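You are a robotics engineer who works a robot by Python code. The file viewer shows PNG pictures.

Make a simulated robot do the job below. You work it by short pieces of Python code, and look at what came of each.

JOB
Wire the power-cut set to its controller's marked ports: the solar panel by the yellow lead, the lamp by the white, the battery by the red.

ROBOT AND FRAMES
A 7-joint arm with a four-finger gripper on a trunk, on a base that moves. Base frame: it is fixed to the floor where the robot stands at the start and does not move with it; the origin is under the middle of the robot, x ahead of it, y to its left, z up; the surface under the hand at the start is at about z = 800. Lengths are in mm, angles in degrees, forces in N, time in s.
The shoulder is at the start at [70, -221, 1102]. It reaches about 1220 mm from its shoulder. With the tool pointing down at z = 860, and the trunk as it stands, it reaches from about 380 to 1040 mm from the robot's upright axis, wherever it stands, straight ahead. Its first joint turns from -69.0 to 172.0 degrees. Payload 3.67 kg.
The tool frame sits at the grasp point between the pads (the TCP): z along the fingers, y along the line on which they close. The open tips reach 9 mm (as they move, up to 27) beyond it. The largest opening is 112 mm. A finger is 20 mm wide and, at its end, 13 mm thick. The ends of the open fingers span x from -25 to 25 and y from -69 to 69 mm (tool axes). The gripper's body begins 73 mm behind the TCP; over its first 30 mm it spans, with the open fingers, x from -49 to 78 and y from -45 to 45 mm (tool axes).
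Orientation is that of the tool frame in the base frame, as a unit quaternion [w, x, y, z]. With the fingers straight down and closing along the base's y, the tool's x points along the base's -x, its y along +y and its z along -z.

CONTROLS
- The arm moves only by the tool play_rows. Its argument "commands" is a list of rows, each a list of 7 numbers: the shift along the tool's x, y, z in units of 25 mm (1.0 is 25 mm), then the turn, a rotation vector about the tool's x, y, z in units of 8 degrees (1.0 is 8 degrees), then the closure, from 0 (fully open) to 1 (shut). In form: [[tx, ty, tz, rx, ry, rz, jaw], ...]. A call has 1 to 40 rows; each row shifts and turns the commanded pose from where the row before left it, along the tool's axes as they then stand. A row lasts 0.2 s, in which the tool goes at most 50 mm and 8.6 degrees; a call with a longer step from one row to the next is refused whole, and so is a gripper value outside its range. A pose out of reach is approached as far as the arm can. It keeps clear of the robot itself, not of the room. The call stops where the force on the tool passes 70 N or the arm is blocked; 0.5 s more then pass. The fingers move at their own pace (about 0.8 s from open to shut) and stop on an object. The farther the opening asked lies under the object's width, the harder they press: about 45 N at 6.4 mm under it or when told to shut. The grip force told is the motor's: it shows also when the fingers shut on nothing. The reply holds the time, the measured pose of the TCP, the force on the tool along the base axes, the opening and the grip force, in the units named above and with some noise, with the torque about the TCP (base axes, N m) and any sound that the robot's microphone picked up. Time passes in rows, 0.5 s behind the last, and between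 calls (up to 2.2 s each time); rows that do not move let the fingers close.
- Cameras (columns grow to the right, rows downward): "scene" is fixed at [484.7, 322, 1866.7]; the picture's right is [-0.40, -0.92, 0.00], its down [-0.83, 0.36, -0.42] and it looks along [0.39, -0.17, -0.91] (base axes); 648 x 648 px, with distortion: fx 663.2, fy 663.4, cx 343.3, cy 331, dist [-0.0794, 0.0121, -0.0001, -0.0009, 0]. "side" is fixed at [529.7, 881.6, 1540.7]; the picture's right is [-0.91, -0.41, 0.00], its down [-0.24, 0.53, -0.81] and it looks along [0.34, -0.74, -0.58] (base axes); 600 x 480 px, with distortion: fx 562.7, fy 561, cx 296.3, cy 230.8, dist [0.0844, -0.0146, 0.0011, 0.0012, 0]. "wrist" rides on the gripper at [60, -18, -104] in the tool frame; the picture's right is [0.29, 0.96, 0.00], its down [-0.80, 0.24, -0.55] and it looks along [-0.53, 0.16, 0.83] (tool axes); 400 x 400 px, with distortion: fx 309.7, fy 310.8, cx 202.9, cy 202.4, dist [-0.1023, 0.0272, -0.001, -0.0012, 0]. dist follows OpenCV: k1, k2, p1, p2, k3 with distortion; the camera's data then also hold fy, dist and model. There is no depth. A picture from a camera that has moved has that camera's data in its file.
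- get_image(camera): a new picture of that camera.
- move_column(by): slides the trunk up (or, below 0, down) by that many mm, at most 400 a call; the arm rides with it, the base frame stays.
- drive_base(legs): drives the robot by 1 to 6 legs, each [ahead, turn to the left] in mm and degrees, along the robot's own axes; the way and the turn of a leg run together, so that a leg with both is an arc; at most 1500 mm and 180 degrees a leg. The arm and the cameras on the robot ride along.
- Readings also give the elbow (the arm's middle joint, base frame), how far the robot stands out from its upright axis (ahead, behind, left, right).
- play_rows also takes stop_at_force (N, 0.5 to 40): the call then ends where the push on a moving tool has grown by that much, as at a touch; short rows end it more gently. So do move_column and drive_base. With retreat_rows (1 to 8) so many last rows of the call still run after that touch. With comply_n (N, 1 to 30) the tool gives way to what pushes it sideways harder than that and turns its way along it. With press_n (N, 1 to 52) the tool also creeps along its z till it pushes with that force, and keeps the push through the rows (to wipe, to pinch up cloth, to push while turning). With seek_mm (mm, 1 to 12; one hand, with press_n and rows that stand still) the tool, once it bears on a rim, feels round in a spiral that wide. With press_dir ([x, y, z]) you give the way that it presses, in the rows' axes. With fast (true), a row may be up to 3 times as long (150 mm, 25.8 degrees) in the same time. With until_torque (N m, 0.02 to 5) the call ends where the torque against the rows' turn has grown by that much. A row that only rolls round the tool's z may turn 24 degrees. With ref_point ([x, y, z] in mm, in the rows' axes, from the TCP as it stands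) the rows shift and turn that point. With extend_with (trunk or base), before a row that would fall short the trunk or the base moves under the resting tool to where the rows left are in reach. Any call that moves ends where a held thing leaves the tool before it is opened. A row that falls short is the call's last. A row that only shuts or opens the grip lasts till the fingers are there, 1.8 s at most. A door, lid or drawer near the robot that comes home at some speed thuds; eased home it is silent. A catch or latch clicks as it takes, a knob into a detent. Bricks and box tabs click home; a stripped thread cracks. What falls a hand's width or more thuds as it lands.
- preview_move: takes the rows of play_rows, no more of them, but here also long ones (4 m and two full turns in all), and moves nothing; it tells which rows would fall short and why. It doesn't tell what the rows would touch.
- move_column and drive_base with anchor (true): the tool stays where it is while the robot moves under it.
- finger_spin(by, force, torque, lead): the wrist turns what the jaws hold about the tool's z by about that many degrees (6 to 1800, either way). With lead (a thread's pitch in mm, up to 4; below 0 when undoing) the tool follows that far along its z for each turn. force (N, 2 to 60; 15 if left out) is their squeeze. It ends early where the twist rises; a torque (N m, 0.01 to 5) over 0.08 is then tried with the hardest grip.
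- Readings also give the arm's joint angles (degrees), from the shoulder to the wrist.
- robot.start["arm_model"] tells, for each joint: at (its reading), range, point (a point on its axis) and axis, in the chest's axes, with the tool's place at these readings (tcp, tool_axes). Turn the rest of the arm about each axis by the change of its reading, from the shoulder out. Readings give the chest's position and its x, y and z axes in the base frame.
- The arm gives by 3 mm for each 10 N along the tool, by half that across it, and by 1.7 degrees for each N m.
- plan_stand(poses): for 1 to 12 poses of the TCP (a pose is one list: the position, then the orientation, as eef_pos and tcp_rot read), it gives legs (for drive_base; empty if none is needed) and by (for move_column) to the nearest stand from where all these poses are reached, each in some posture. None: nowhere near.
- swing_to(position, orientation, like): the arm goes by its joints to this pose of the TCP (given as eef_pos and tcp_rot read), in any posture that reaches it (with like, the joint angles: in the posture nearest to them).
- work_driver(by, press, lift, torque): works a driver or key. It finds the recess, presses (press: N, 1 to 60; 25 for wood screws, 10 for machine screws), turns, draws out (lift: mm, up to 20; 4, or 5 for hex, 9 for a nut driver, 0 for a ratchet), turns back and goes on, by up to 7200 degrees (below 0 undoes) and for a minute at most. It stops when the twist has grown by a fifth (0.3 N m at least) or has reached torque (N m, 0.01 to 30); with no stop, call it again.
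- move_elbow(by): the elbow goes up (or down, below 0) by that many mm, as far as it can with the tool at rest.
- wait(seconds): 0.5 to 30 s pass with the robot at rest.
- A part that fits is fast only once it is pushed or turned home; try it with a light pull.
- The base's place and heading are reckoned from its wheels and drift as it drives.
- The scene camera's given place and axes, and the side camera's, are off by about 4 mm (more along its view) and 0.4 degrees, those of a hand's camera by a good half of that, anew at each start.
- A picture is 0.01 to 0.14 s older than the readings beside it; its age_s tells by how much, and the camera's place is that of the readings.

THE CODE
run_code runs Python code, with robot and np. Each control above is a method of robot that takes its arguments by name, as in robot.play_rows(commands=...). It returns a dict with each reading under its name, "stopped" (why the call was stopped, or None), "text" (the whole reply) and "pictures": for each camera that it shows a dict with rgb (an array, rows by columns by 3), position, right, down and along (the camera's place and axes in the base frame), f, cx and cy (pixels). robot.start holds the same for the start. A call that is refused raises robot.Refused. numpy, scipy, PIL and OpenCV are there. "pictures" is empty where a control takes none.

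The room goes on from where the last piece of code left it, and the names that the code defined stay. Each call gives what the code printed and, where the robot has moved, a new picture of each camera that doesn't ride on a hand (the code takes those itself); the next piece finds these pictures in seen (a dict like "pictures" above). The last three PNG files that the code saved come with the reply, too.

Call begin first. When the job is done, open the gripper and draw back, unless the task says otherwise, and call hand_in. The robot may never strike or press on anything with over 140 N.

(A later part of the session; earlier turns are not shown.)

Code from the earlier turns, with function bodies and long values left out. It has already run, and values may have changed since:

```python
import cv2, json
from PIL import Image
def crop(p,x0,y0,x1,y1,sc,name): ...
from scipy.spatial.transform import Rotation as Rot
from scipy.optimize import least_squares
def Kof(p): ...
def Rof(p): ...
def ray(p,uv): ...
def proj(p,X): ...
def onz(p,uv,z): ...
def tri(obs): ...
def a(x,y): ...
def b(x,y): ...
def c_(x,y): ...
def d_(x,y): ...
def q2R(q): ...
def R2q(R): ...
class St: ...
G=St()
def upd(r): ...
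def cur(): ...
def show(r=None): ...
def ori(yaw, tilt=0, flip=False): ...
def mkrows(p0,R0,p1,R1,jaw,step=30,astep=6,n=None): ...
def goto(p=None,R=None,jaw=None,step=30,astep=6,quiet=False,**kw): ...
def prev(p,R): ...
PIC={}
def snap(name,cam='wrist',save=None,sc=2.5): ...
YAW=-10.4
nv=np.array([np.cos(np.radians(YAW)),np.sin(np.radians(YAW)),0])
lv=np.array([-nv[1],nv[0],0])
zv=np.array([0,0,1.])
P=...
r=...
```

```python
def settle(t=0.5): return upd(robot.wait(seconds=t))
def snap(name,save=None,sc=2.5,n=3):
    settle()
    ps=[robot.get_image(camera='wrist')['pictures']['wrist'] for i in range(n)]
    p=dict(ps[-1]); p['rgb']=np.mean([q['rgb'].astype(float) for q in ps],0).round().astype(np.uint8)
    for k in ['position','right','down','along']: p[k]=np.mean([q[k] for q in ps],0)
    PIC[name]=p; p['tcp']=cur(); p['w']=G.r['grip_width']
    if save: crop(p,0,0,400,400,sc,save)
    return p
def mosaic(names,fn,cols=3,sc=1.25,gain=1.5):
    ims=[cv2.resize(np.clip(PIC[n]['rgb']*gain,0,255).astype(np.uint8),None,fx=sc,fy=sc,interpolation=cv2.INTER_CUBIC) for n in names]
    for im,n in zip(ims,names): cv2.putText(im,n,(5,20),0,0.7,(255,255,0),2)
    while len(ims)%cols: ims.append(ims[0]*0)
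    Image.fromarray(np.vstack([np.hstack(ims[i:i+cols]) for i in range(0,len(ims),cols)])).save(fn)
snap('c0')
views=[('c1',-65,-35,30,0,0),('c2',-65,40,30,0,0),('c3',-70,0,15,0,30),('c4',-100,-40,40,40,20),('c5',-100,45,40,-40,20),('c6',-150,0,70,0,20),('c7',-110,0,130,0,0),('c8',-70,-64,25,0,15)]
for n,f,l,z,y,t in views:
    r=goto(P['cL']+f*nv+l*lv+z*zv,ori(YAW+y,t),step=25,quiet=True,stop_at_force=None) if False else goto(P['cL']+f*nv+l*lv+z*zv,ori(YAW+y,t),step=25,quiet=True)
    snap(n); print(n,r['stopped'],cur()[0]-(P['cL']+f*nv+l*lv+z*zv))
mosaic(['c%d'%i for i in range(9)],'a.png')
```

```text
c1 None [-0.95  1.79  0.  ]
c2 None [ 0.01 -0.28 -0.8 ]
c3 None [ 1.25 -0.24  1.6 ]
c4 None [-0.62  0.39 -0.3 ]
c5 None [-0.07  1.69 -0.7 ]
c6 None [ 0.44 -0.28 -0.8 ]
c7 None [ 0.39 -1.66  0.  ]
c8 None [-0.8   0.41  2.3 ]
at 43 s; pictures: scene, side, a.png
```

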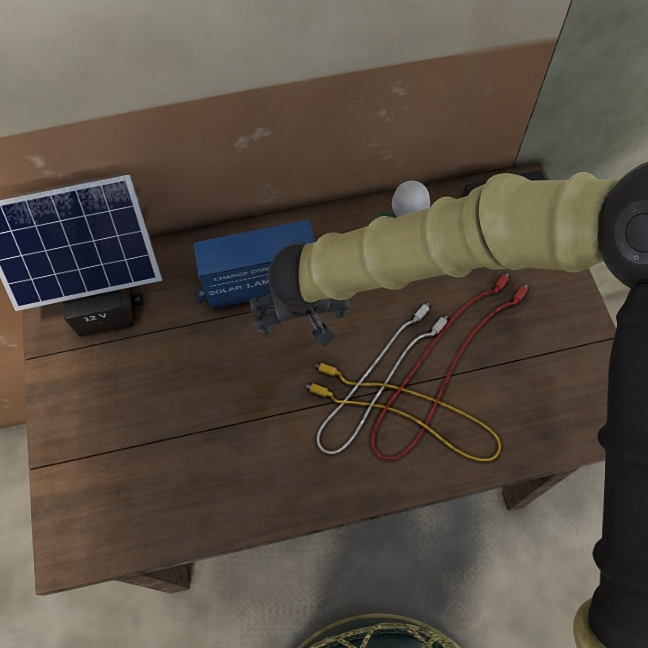

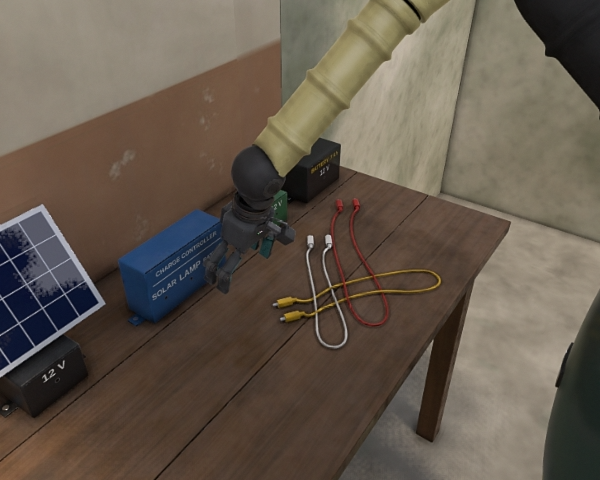

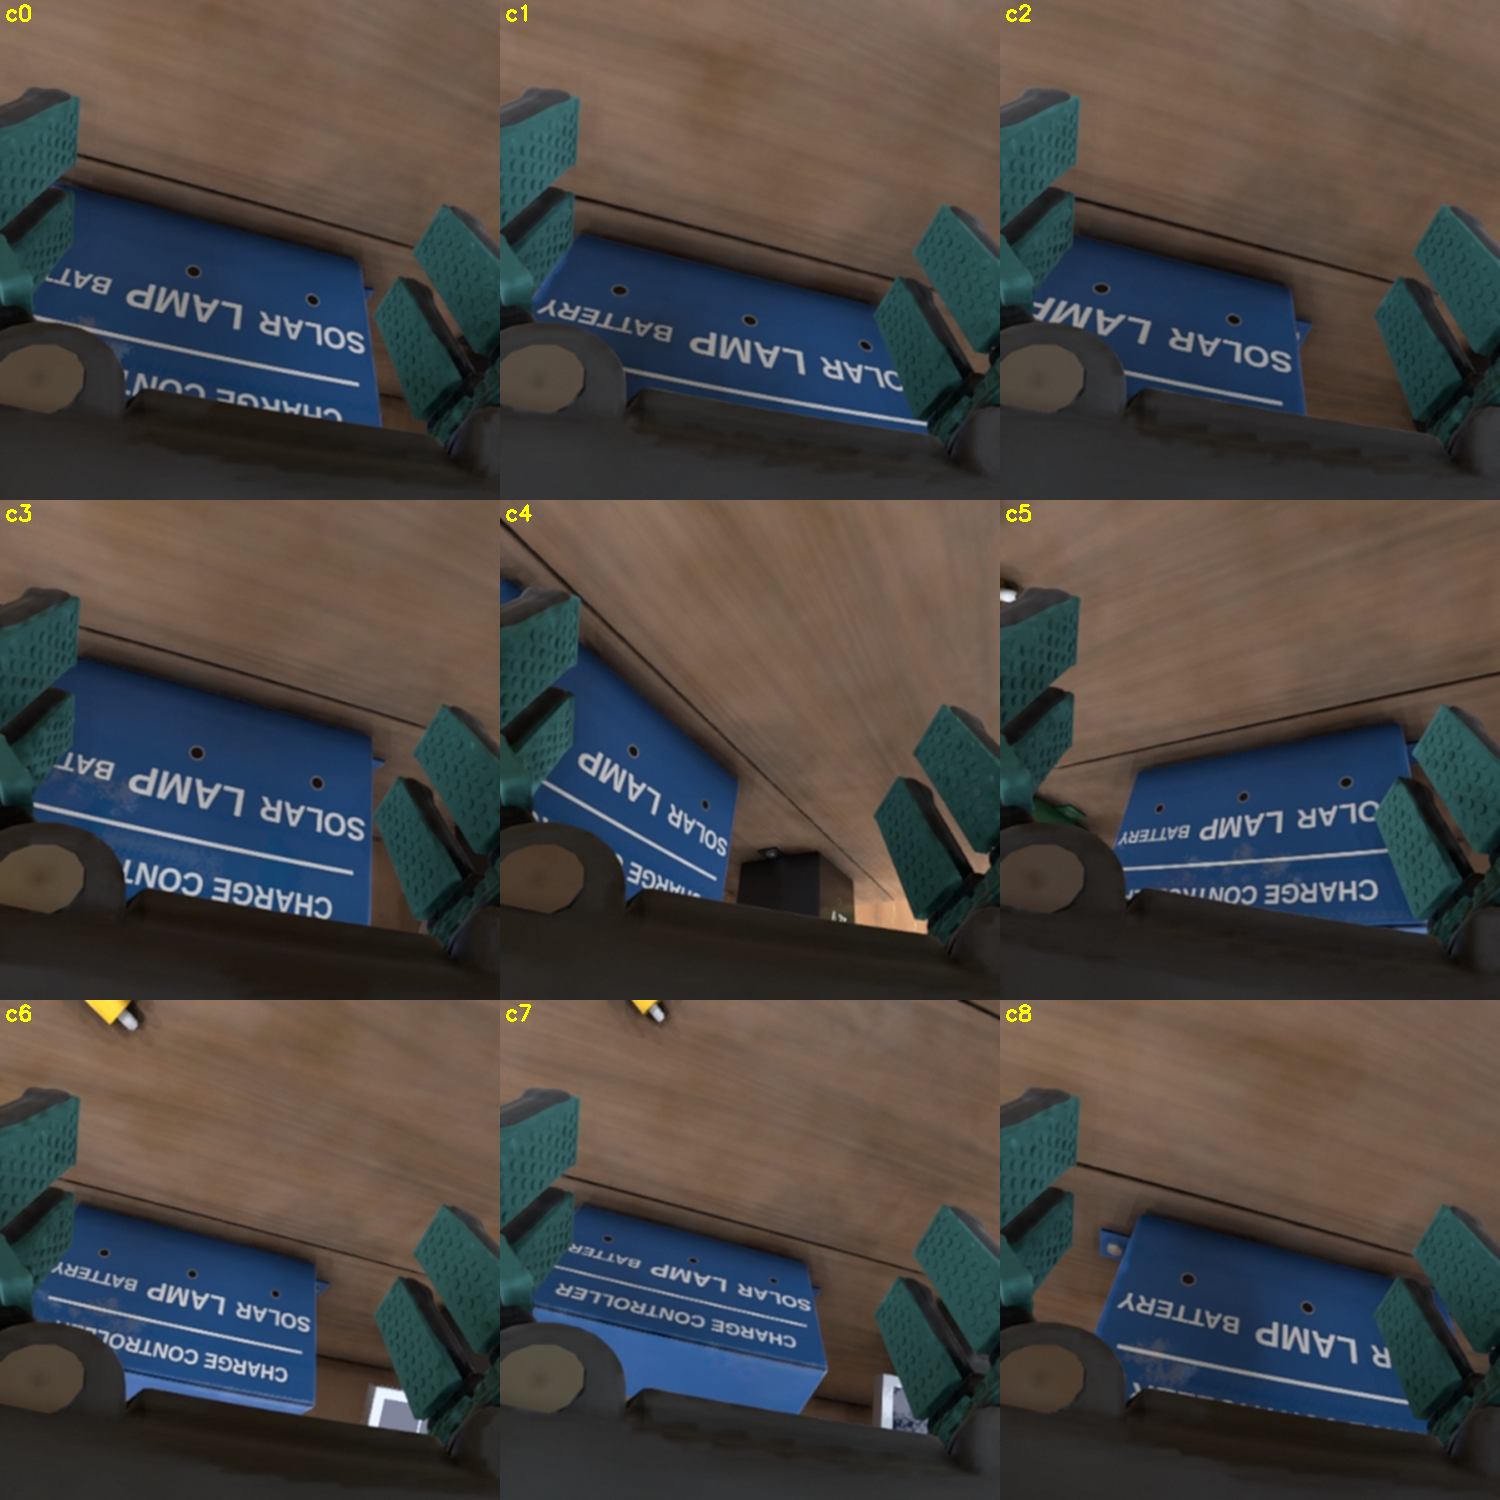

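```python
man={'c0':{'cL':(193,271),'cS':(312,300)},'c1':{'cB':(620,290),'cL':(750,320),'cS':(866,345)},'c2':{'cL':(1101,288),'cS':(1234,320)},
'c3':{'cL':(197,752),'cS':(317,783)},'c4':{'cL':(633,751),'cS':(705,804)},'c5':{'cB':(1159,808),'cL':(1243,797),'cS':(1346,782)},
'c6':{'cB':(104,1252),'cL':(192,1274),'cS':(275,1293)},'c7':{'cB':(607,1238),'cL':(693,1260),'cS':(773,1281)},'c8':{'cB':(1188,1279),'cL':(1307,1307)}}
def holec(p,uv,rad=8):
    u,v=uv
    for it in range(3):
        im=p['rgb'][:,:,2].astype(float); yy,xx=np.mgrid[0:400,0:400]; d=np.hypot(xx-u,yy-v)
        bg=np.median(im[(d>rad-1)&(d<rad+1)]); mn=im[d<3].min()
        w=np.clip((bg-im)/(bg-mn)-0.3,0,None)*(d<rad-1)
        u,v=(w*xx).sum()/w.sum(),(w*yy).sum()/w.sum()
    return u,v
OBS=[]
for n,dd in man.items():
    for k,(x,y) in dd.items():
        uv=((x%500+.5)/1.25-.5,(y%500+.5)/1.25-.5); c=holec(PIC[n],uv); OBS.append((n,k,c))
for k in ['cS','cL','cB']: print(k,*tri([(PIC[n],c) for n,kk,c in OBS if kk==k]))
def corr(p,x):
    R=Rof(p); q=dict(p); q['position']=np.array(p['position'])+R@x[:3]
    R2=R@Rot.from_rotvec(x[3:6],degrees=True).as_matrix(); q['right'],q['down'],q['along']=R2.T; return q
def bundle(OBS,init,sig=0.3):
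    ks=list(init)
    def f(x):
        out=[]
        for n,k,c in OBS:
            i=ks.index(k); out+=list((proj(corr(PIC[n],x),x[6+3*i:9+3*i])-c)/sig)
        return np.r_[out,x[:3]/2,x[3:6]/0.25]
    r=least_squares(f,np.r_[np.zeros(6),np.concatenate([init[k] for k in ks])])
    sd=np.sqrt(np.diag(np.linalg.inv(r.jac.T@r.jac)))
    print('cam',r.x[:6],'sd',sd[:6],'rms px',np.sqrt(np.mean((r.fun[:-6]*sig)**2)))
    for i,k in enumerate(ks): print(k,r.x[6+3*i:9+3*i],sd[6+3*i:9+3*i])
    return r.x[:6],{k:r.x[6+3*i:9+3*i] for i,k in enumerate(ks)},r.fun[:-6].reshape(-1,2)*sig
CX,PP,res=bundle(OBS,{k:P[k] for k in ['cS','cL','cB']})
for o,e in zip(OBS,res): print(o[0],o[1],e)
```

```text
cS [1062.25  276.06  839.32] [0.87 1.43 0.71 0.37 1.84 0.33 1.83 2.08]
cL [1049.47  211.13  839.86] [1.08 1.62 0.67 0.53 1.46 0.64 1.97 1.72 1.87]
cB [1036.    147.27  840.72] [1.12 0.7  1.37 1.58 2.14]
cam [ 2.46  1.29  0.84 -0.45 -0.15 -0.22] sd [0.41 0.45 0.43 0.07 0.07 0.09] rms px 1.0883438801565082
cS [1062.79  278.08  842.3 ] [0.27 0.32 0.47]
cL [1050.81  213.57  842.42] [0.24 0.31 0.46]
cB [1037.79  149.91  843.77] [0.35 0.34 0.53]
c0 cL [-0.12  1.98]
c0 cS [0.22 1.72]
c1 cB [-2.16  0.18]
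c1 cL [-2.23 -0.19]
c1 cS [-1.23 -0.23]
c2 cL [ 0.26 -0.68]
c2 cS [ 0.2  -1.12]
c3 cL [0.61 0.73]
c3 cS [0.17 0.5 ]
c4 cL [0.11 0.24]
c4 cS [ 0.6  -0.24]
c5 cB [0.52 0.05]
c5 cL [ 0.48 -0.31]
c5 cS [ 0.36 -0.34]
c6 cB [-1.5  0.1]
c6 cL [-2.   -0.63]
c6 cS [-1.91 -0.73]
c7 cB [1.01 0.78]
c7 cL [1.02 0.61]
c7 cS [1.63 0.52]
c8 cB [ 2.43 -0.96]
c8 cL [ 1.65 -1.8 ]
at 43 s; pictures: none, as the robot has not moved
```

```python
off=np.array([3.5,-13,-7.5])
for k in ['pS','la','ba']: P[k]=P[k]+off
P.update(PP)
def view(n,k,f,l,z,y,t):
    r=goto(P[k]+f*nv+l*lv+z*zv,ori(YAW+y,t),step=25,quiet=True); snap(n)
    if r['stopped']: print(n,r['stopped'])
goto(P['cB']-110*nv+70*zv,ori(YAW,10),quiet=True)
view('l0','la',-110,0,90,0,10)
view('l1','la',-75,30,45,0,20)
view('l2','la',-75,-40,45,0,20)
view('b0','ba',-110,0,90,0,10)
view('b1','ba',-70,25,45,0,20)
view('b2','ba',-70,-45,45,0,20)
goto(P['ba']-130*nv+100*zv,ori(YAW,10),quiet=True)
view('p0','pS',-120,0,90,0,10)
view('p1','pS',-70,25,35,0,20)
view('p2','pS',-70,-45,35,0,20)
mosaic(['l0','l1','l2','b0','b1','b2','p0','p1','p2'],'a.png',gain=2)
```

```text
at 67 s; pictures: scene, side, a.png
```

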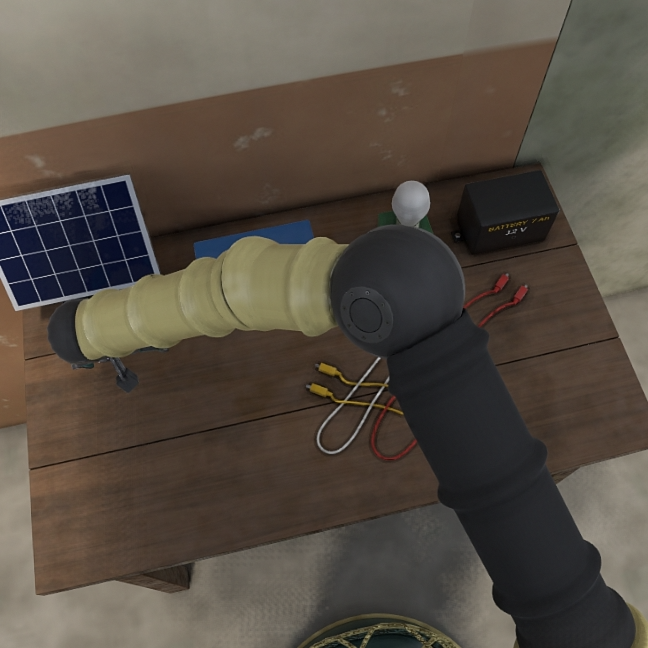

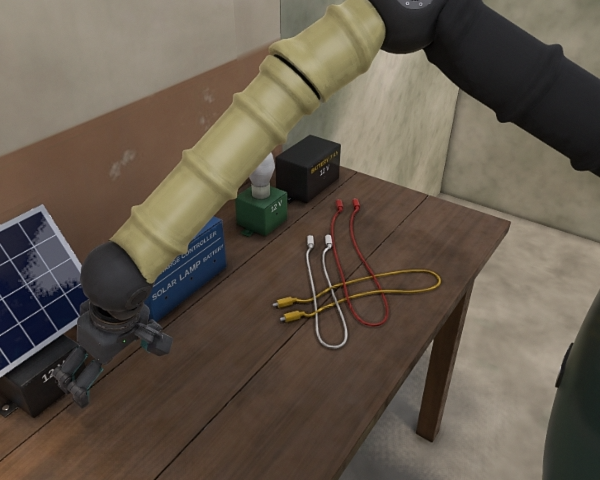

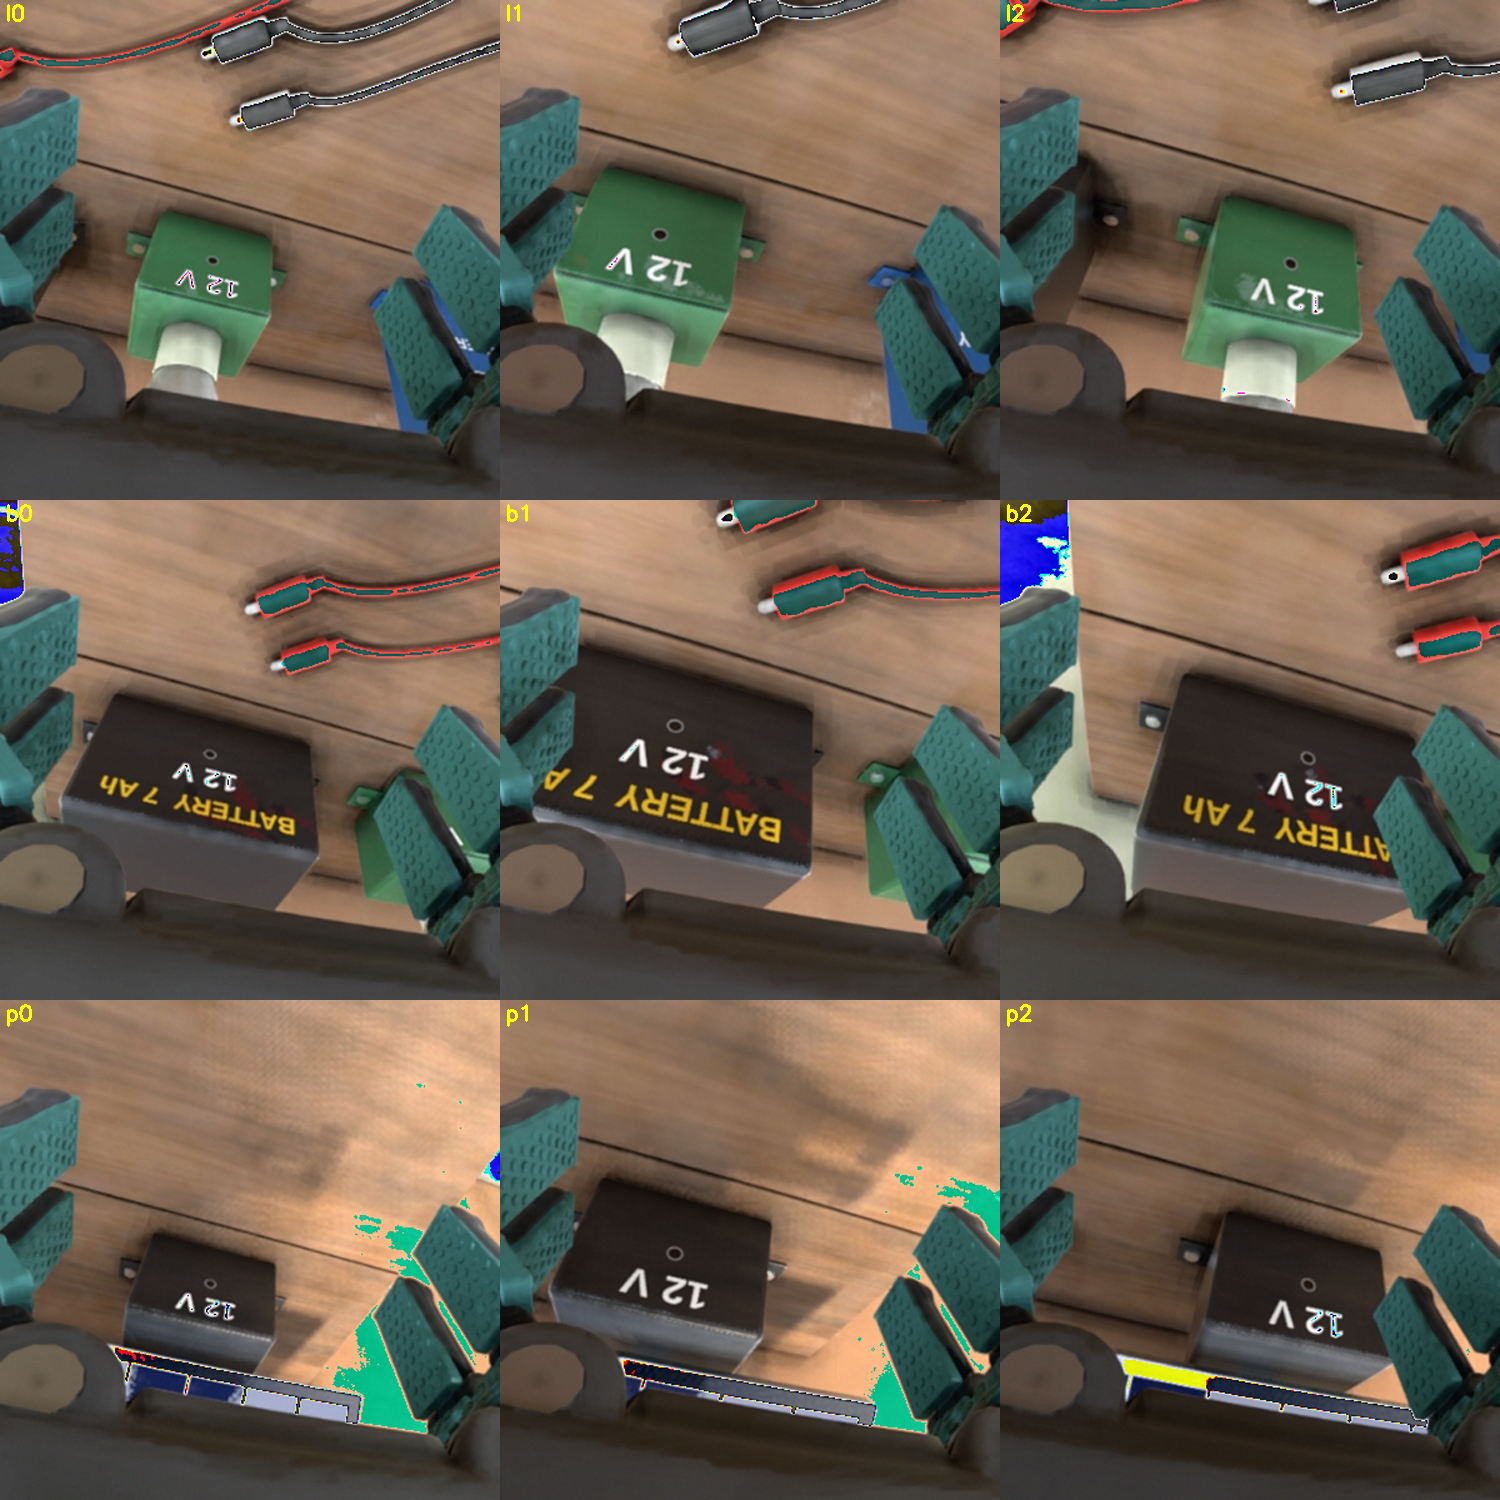

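```python
def mosaic(names,fn,cols=3,sc=1.25,gain=1.3):
    ims=[cv2.resize(np.clip(PIC[n]['rgb'].astype(float)*gain,0,255).astype(np.uint8),None,fx=sc,fy=sc,interpolation=cv2.INTER_CUBIC) for n in names]
    for im,n in zip(ims,names): cv2.putText(im,n,(5,20),0,0.7,(255,255,0),2)
    while len(ims)%cols: ims.append(ims[0]*0)
    Image.fromarray(np.vstack([np.hstack(ims[i:i+cols]) for i in range(0,len(ims),cols)])).save(fn)
man2={'l0':{'la':(212,260)},'l1':{'la':(660,234)},'l2':{'la':(1291,264)},'b0':{'ba':(210,754)},'b1':{'ba':(675,726)},'b2':{'ba':(1308,758)},'p0':{'pS':(210,1283)},'p1':{'pS':(675,1253)},'p2':{'pS':(1308,1284)}}
for n,dd in man2.items():
    for k,(x,y) in dd.items(): OBS.append((n,k,((x%500+.5)/1.25-.5,(y%500+.5)/1.25-.5)))
CX,PP,res=bundle(OBS,P,sig=1.0); P.update(PP)
for k in P: print(k,(P[k]-P['cL'])@nv,(P[k]-P['cL'])@lv,P[k][2])
def W(n): return corr(PIC[n],CX)
goto(P['pS']-150*nv+80*zv,ori(YAW,5),quiet=True)
goto([860,170,900],ori(45,0),quiet=True)
goto([860,175,860],ori(45,0),quiet=True); snap('y0')
goto([860,175,860],ori(-45,0),quiet=True); snap('y1')
goto([870,185,865],ori(130,0),quiet=True); snap('y2')
goto([860,175,890],ori(45,0),jaw=0.7); settle(); snap('y3'); show()
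mosaic(['y0','y1','y2','y3'],'a.png',2,2,1.1)
```

```text
cam [ 1.34  1.36  1.35 -0.25  0.02 -0.04] sd [1.02 1.13 1.07 0.16 0.16 0.18] rms px 0.9862856415662208
pS [1102.19  498.5   843.13] [2.14 0.95 1.9 ]
cS [1062.62  277.45  841.6 ] [0.85 0.93 1.31]
cL [1050.53  213.    841.66] [0.76 0.9  1.26]
cB [1037.59  149.37  842.65] [1.09 1.01 1.52]
la [995.85 -51.76 843.87] [2.09 0.96 1.98]
ba [ 957.94 -242.67  843.94] [2.   0.94 1.95]
pS -0.7254605671676387 290.1370761531431 843.1288111413946
cS 0.261685652346919 65.56781469335371 841.6006343282927
cL 0.0 0.0 841.657162145985
cB -1.236006625032097 -64.92342792585652 842.6457321547979
la -5.98669479223045 -270.2839076670875 843.8698697756173
ba -8.812479091508 -464.89919576655063 843.9440609297368
t 86.4 pos [860.0, 175.8, 891.0] F [-0.6, 0.5, 0.0] T [-0.03, -0.01, -0.01] w 33.9 gf 0.0 stop None
    ["joints allow a turn about the tool's z of: [220.0, -190.0]"]
    err [0.  0.8 1. ] 0.21 J [122.5, 27.7, 51.4, 114.6, -70.0, -60.1, 16.3]
t 87.4 pos [860.1, 175.6, 890.7] F [-1.1, 0.1, 0.1] T [0.01, 0.01, -0.01] w 33.9 gf 0.1 stop None
    ['mean force: [0.71, -0.44, -0.07]']
at 87 s; pictures: scene, side, a.png
```

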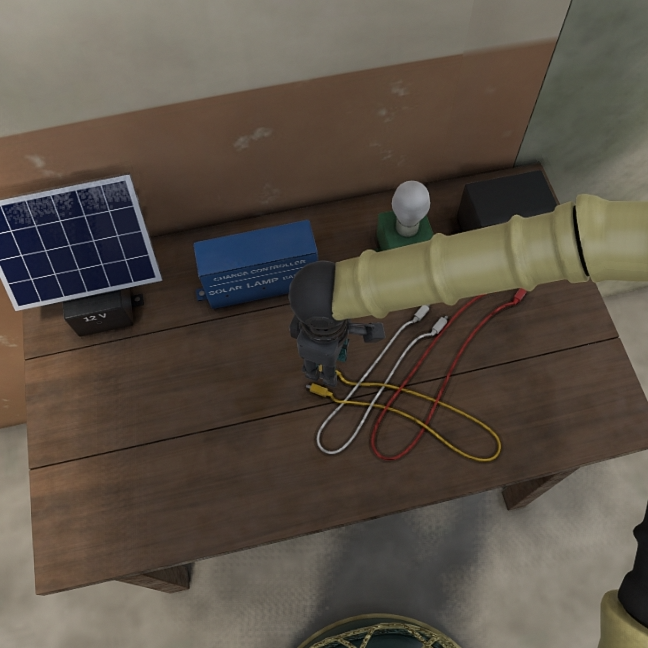

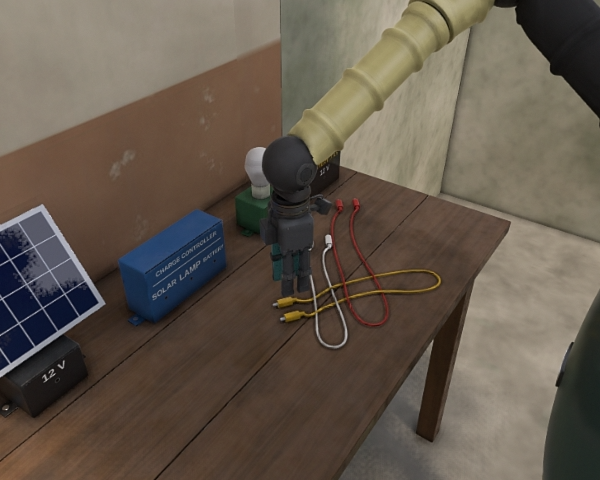

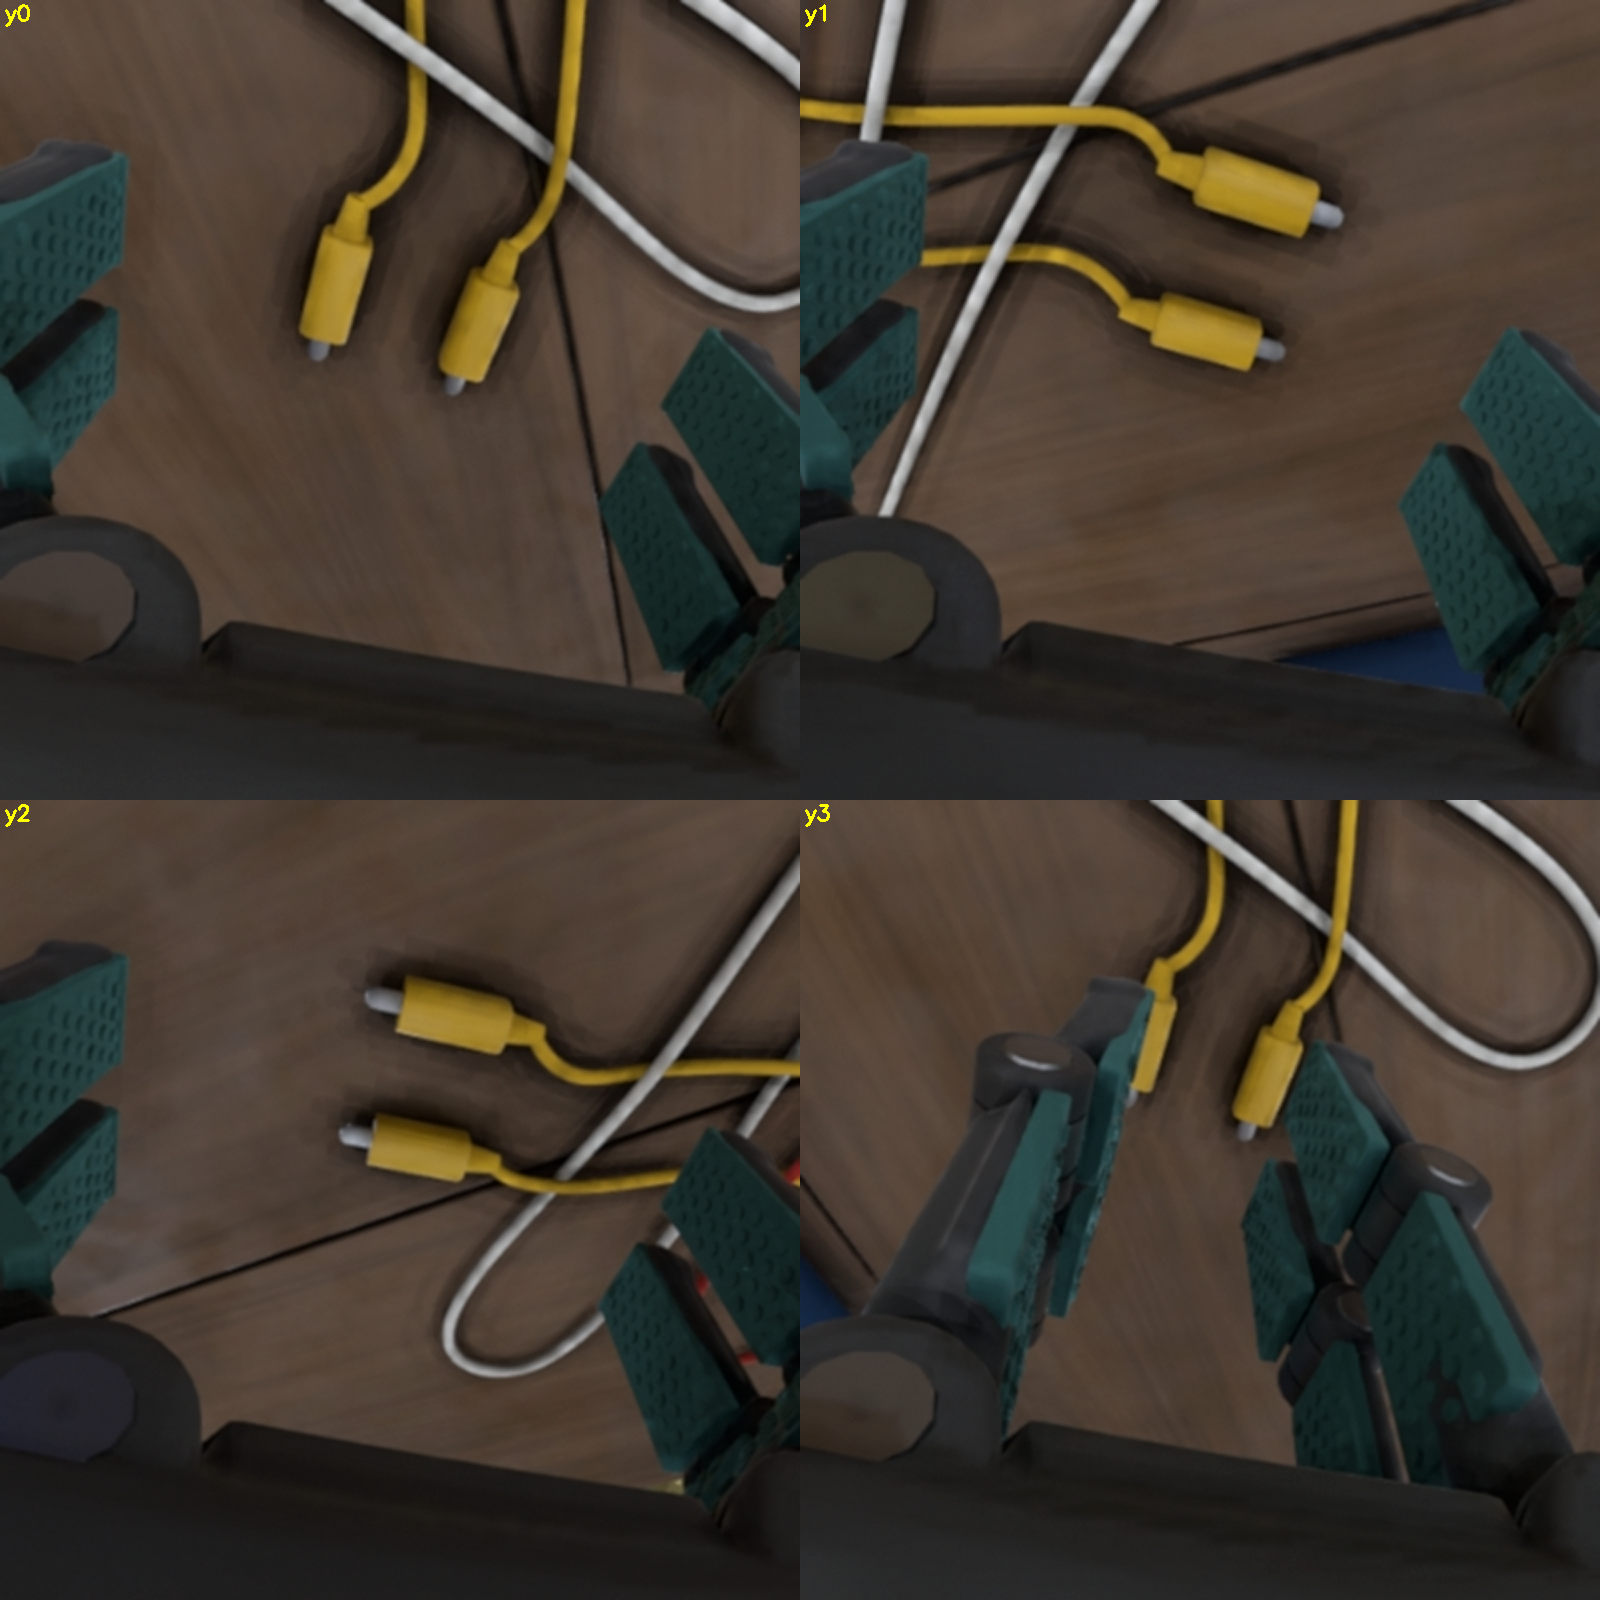

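```python
YAW=-11.0
nv=np.array([np.cos(np.radians(YAW)),np.sin(np.radians(YAW)),0]); lv=np.array([-nv[1],nv[0],0])
def m(x,y): return ((x%800+.5)/2-.5,(y%800+.5)/2-.5)
print('A tip',*tri([(W('y0'),m(318,353)),(W('y1'),m(1278,351)),(W('y2'),m(372,997))]))
print('B tip',*tri([(W('y0'),m(454,387)),(W('y1'),m(1335,216)),(W('y2'),m(346,1134))]))
print('A tail',*tri([(W('y0'),m(358,202)),(W('y1'),m(1126,310)),(W('y2'),m(540,1035))]))
print('B tail',*tri([(W('y0'),m(510,247)),(W('y1'),m(1164,164)),(W('y2'),m(496,1164))]))
def ortho(p,c,yaw,z,L=50,Wd=35,res=10,gain=1.2):
    # top view rectified on plane z; picture right = yaw direction, up = left of it
    f=np.array([np.cos(np.radians(yaw)),np.sin(np.radians(yaw)),0]);l=np.array([-f[1],f[0],0])
    u=np.arange(-L*res,L*res)/res; v=-np.arange(-Wd*res,Wd*res)/res
    X=np.array([c[0],c[1],z])+u[None,:,None]*f+v[:,None,None]*l
    uv=proj(p,X.reshape(-1,3)).reshape(len(v),len(u),2).astype(np.float32)
    im=cv2.remap(p['rgb'],uv[...,0],uv[...,1],cv2.INTER_CUBIC)
    im=np.clip(im.astype(float)*gain,0,255).astype(np.uint8)
    for k in range(-L,L+1,5):
        x=int((k+L)*res); cv2.line(im,(x,0),(x,12),(0,255,255),1)
        if k%10==0: cv2.putText(im,str(k),(x-8,26),0,0.4,(0,255,255),1)
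    for k in range(-Wd,Wd+1,5):
        y=int((Wd-k)*res); cv2.line(im,(0,y),(12,y),(0,255,255),1)
        if k%10==0: cv2.putText(im,str(k),(14,y+4),0,0.4,(0,255,255),1)
    for k in range(0,im.shape[1],10): im[Wd*res,k:k+3]=(0,255,255)
    for k in range(0,im.shape[0],10): im[k:k+3,L*res]=(0,255,255)
    return im
tA,_=tri([(W('y0'),m(318,353)),(W('y1'),m(1278,351)),(W('y2'),m(372,997))])
eA,_=tri([(W('y0'),m(358,202)),(W('y1'),m(1126,310)),(W('y2'),m(540,1035))])
yw=np.degrees(np.arctan2(*(tA-eA)[[1,0]])); print(yw)
Image.fromarray(np.vstack([ortho(W(n),(tA+eA)/2,yw,tA[2],40,15,14) for n in ['y0','y1','y2']])).save('a.png')
```

```text
A tip [890.21 183.49 808.57] [1.23 0.42 1.35]
B tip [861.66 212.39 808.29] [1.22 0.21 1.38]
A tail [858.38 152.14 809.68] [1.23 0.7  1.86]
B tail [830.11 180.59 809.9 ] [1.12 0.56 1.62]
44.5655386069384
at 87 s; pictures: a.png
```

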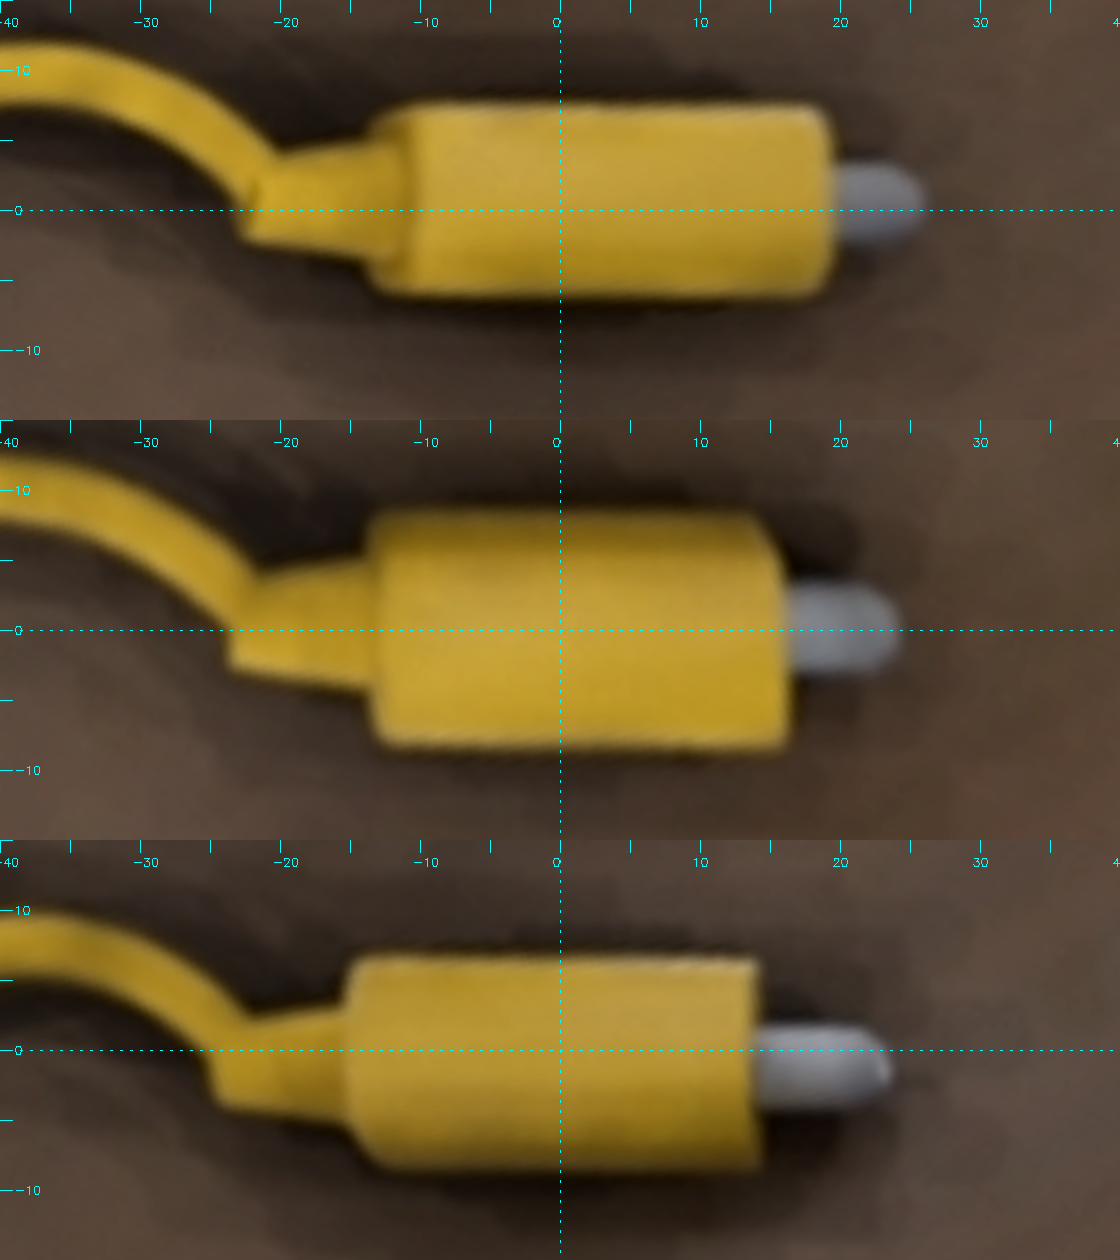

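```python
def fine(p,R,tol=0.4,n=3,quiet=True):
    p=np.array(p,float)
    for i in range(n):
        settle(); p0,R0=cur()
        if np.linalg.norm(p0-p)<tol and np.linalg.norm(Rot.from_matrix(R.T@R0).as_rotvec(degrees=True))<0.25: break
        goto(p,R,quiet=True,step=15)
    else: settle()
    if not quiet: print('fine err',cur()[0]-p,Rot.from_matrix(R.T@cur()[1]).as_rotvec(degrees=True))
def meanF(t=1.0):
    r=settle(t); return np.array(r['mean force'])
goto([915,250,850],ori(45),jaw=0.88); fine([915,250,845],ori(45),quiet=False); snap('g13',save='a.png'); show()
print(meanF())
r=goto([915,250,820],ori(45),step=1.0,stop_at_force=3); print(meanF(),cur()[0])
goto([915,250,845],ori(45),jaw=0.73); settle(1)
r=goto([915,250,820],ori(45),step=1.0,stop_at_force=3); print(meanF(),cur()[0])
goto([915,250,860],ori(45))
```

```text
t 88.7 pos [914.8, 250.1, 849.4] F [-0.1, -0.2, 0.1] T [0.04, -0.04, 0.0] w 12.8 gf 0.3 stop None
    ["joints allow a turn about the tool's z of: [200.0, -190.0]"]
    err [-0.2  0.1 -0.6] 0.42 J [116.5, 17.7, 53.2, 104.7, -69.5, -58.6, 17.9]
fine err [-1.6 -1.2 -0.8] [ 0.24 -0.27 -0.28]
t 92.7 pos [913.3, 248.9, 844.2] F [0.2, 0.1, 0.0] T [-0.02, 0.03, 0.03] w 12.8 gf 0.1 stop None
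    ['mean force: [-0.11, -0.2, 0.21]']
[-0.11  0.09  0.3 ]
t 98.3 pos [916.4, 250.9, 829.7] F [0.5, -0.6, 0.1] T [-0.01, -0.02, 0.01] w 12.8 gf 0.1 stop stopped in row 20: the force on the tool changed by as much as was asked; the commanded pose now lies on the row's line, as far along as the tool got
    ["joints allow a turn about the tool's z of: [200.0, -190.0]", "stopped in row 20: the force on the tool changed by as much as was asked; the commanded pose now lies on the row's line, as far along as the tool got"]
    err [1.4 0.9 9.7] 0.46 J [115.0, 17.2, 52.3, 104.2, -70.5, -57.6, 18.2]
[-0.01 -0.04  0.19] [916.3 250.9 829.8]
t 100.1 pos [914.1, 249.3, 843.9] F [-0.9, 0.0, -0.5] T [0.01, 0.0, -0.01] w 29.8 gf 0.0 stop None
    ["joints allow a turn about the tool's z of: [200.0, -190.0]"]
    err [-0.9 -0.7 -1.1] 0.53 J [116.2, 17.6, 52.7, 104.5, -69.4, -58.3, 17.1]
t 105.3 pos [914.8, 249.2, 828.5] F [-0.4, 0.6, -0.2] T [-0.02, 0.03, -0.04] w 29.8 gf 0.0 stop stopped in row 19: the force on the tool changed by as much as was asked; the commanded pose now lies on the row's line, as far along as the tool got
    ["joints allow a turn about the tool's z of: [200.0, -190.0]", "stopped in row 19: the force on the tool changed by as much as was asked; the commanded pose now lies on the row's line, as far along as the tool got"]
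    err [-0.2 -0.8  8.5] 0.34 J [115.3, 17.5, 52.2, 104.6, -70.4, -57.1, 18.0]
[-0.04  0.1   0.36] [914.7 249.4 828.5]
t 107.1 pos [915.0, 248.0, 861.1] F [-0.3, 0.0, -0.6] T [0.02, -0.01, -0.02] w 29.8 gf 0.0 stop None
    ["joints allow a turn about the tool's z of: [200.0, -190.0]"]
    err [ 0.  -2.   1.1] 0.34 J [117.7, 18.0, 53.1, 104.9, -68.0, -58.6, 16.9]
at 107 s; pictures: scene, side, a.png
```

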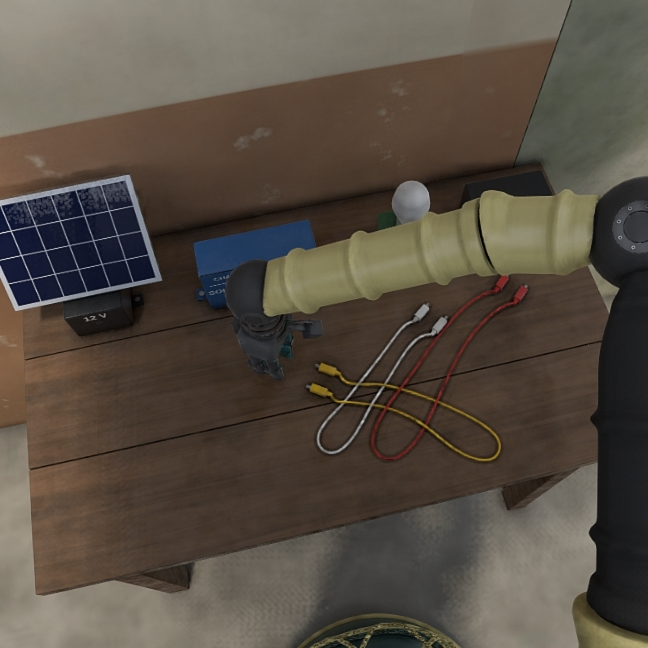

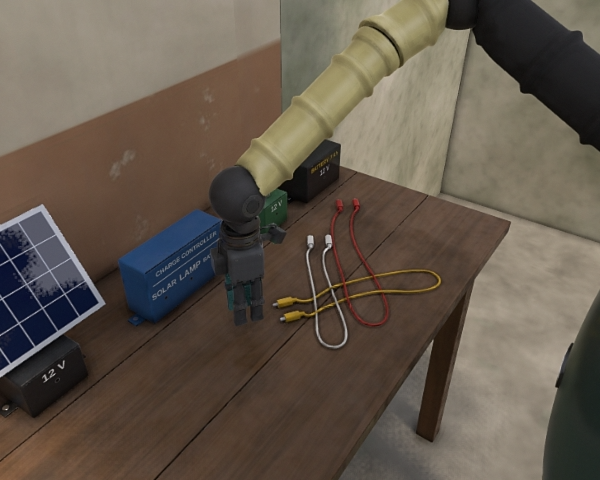

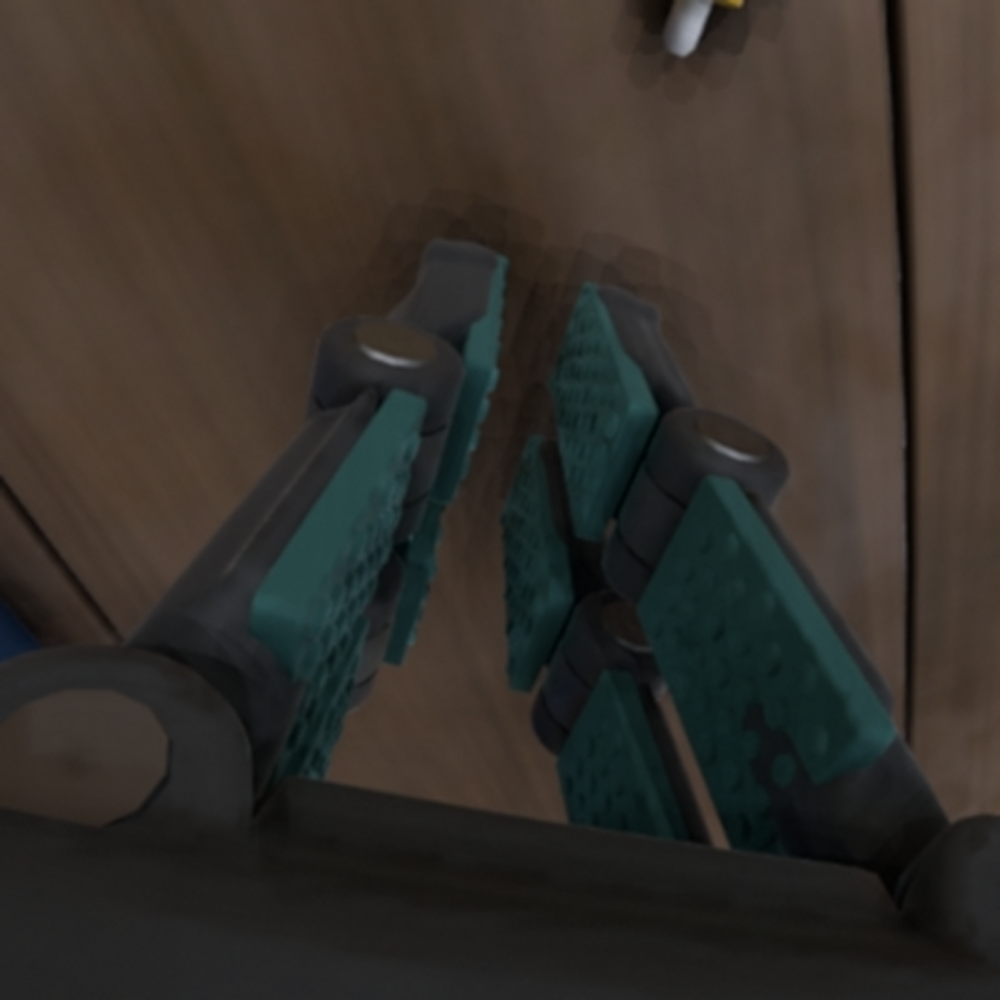

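```python
def rel(d,n=1,jaw=None,still=0,**kw):
    if jaw is not None: G.jaw=jaw
    p0,R0=cur(); t=R0.T@np.array(d,float)/25/n
    rows=[[*map(float,t),0,0,0,G.jaw]]*n+[[0,0,0,0,0,0,G.jaw]]*still
    return upd(robot.play_rows(commands=rows,**kw))
settle(); b0=cur()[0]; c=np.zeros(3)
for d in [(0,0,0),(0,.5,0),(0,.5,0),(0,.5,0),(0,.5,0),(0,1,0),(0,-.5,0),(0,-.5,0),(0,-.5,0),(0,-.5,0),(0,-1,0),(0,0,-1),(0,0,-1),(0,0,-1),(0,0,1),(0,0,1),(0,0,1),(3,0,0),(-3,0,0)]:
    rel(d,still=1); c+=d; print(c,cur()[0]-b0)
```

```text
[0. 0. 0.] [0. 0. 0.]
[0.  0.5 0. ] [-0.7  1.9 -0.4]
[0. 1. 0.] [ 1.2  1.8 -1. ]
[0.  1.5 0. ] [ 1.1  1.8 -1. ]
[0. 2. 0.] [-0.8  3.8 -0.7]
[0. 3. 0.] [-0.8  3.6  0.6]
[0.  2.5 0. ] [-0.6  3.2  0.3]
[0. 2. 0.] [-0.5  3.1  0.2]
[0.  1.5 0. ] [-1.9  2.   0.3]
[0. 1. 0.] [-1.9  2.2  0.4]
[0. 0. 0.] [-0.9  2.  -0.8]
[ 0.  0. -1.] [-1.   1.9 -1.8]
[ 0.  0. -2.] [-0.5  0.9 -2. ]
[ 0.  0. -3.] [-1.   1.9 -3.2]
[ 0.  0. -2.] [-0.4  1.6 -2.4]
[ 0.  0. -1.] [-1.9  1.7 -0.9]
[0. 0. 0.] [-0.7  2.8 -0.5]
[3. 0. 0.] [ 3.1  1.2 -0.5]
[0. 0. 0.] [-1.1  0.7 -0.6]
at 118 s; pictures: scene, side
```

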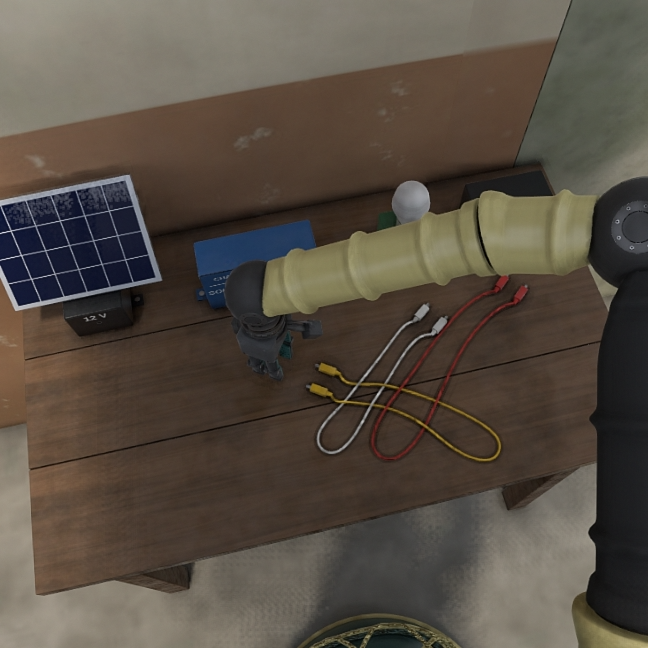

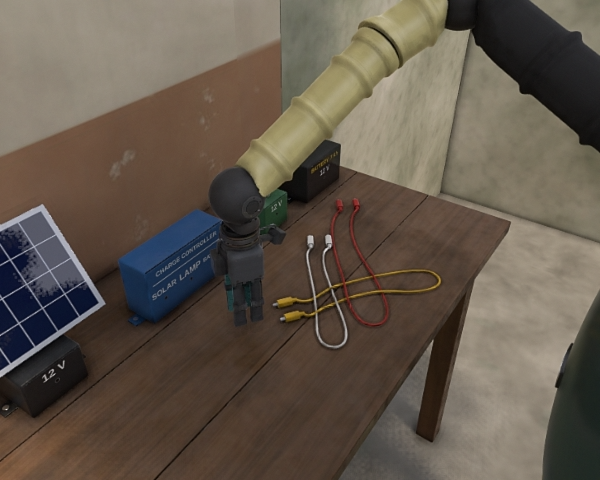

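```python
G.cp,G.cR=cur(); G.cp=G.cp+np.array([0.5,0.5,0])
def _after(r,p,R,blend=0.25):
    pm,Rm=cur()
    if r['stopped'] or np.linalg.norm(pm-p)>6: G.cp,G.cR=pm,Rm
    else:
        G.cp=p+blend*(pm-p); G.cR=R@Rot.from_rotvec(blend*Rot.from_matrix(R.T@Rm).as_rotvec()).as_matrix()
def goto(p=None,R=None,jaw=None,step=25,astep=6,quiet=True,still=1,blend=0.25,**kw):
    p=G.cp if p is None else np.array(p,float); R=G.cR if R is None else R
    if jaw is not None: G.jaw=jaw
    rows=mkrows(G.cp,G.cR,p,R,G.jaw,step,astep)+[[0,0,0,0,0,0,float(G.jaw)]]*still
    while rows:
        r=upd(robot.play_rows(commands=rows[:40],**kw)); rows=rows[40:]
        if r['stopped']: break
    _after(r,p,R,blend)
    if not quiet or r['stopped']:
        show(r); print('    err',cur()[0]-p,Rot.from_matrix(cur()[1]@R.T).as_rotvec(degrees=True))
    return r
def show(r=None):
    r=r or G.r
    print('t',r['time'],'pos',r['eef_pos'],'F',r['contact_force'],'T',r['torque'],'w',r['grip_width'],'gf',r['gripper_force'])
    ex=[l for l in r['text'].split('\n') if not any(l.startswith(k) for k in ['time','eef_pos','tcp_rot','contact_force','torque','grip','joint','elbow','trunk tr','robot x','stands','chest'])]
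    if ex: print('   ',ex)
def dirv(y): return np.array([np.cos(np.radians(y)),np.sin(np.radians(y)),0])
def foot(p,Fp,yaw,lead=6,open_=30,z=808.7):
    # picture centred on the plug's front face, finger footprints drawn in
    res=9;L=80;Wd=45;c=Fp-30*dirv(yaw)
    im=ortho(p,c,yaw,z,55,Wd,res)
    def px(a,b): return (int((a+30+55)*res),int((Wd-b)*res))
    for x0 in (-lead,-lead-30):
        for sg in (1,-1): cv2.rectangle(im,px(x0,sg*open_/2),px(x0-20,sg*(open_/2+13)),(0,255,0),1)
    cv2.rectangle(im,px(0,6.5),px(-29,-6.5),(255,0,255),1); cv2.rectangle(im,px(9.5,2.75),px(0,-2.75),(255,0,255),1)
    return im
ZP=808.7
yaw=44.5; Fp=(tA+eA)/2+15.3*dirv(yaw); Fp[2]=ZP
goto([*(Fp-31*dirv(yaw))[:2],852],ori(yaw),jaw=0.5,quiet=False)
snap('h'); Image.fromarray(foot(W('h'),Fp,yaw)).save('a.png'); crop(PIC['h'],0,0,400,400,2,'b.png')
```

```text
t 119.6 pos [863.3, 157.5, 852.5] F [0.4, 0.2, -1.1] T [-0.02, 0.05, -0.02] w 56.3 gf 0.0
    err [0.2  0.69 0.5 ] [-0.15  0.06  0.27]
at 120 s; pictures: scene, side, a.png, b.png
```

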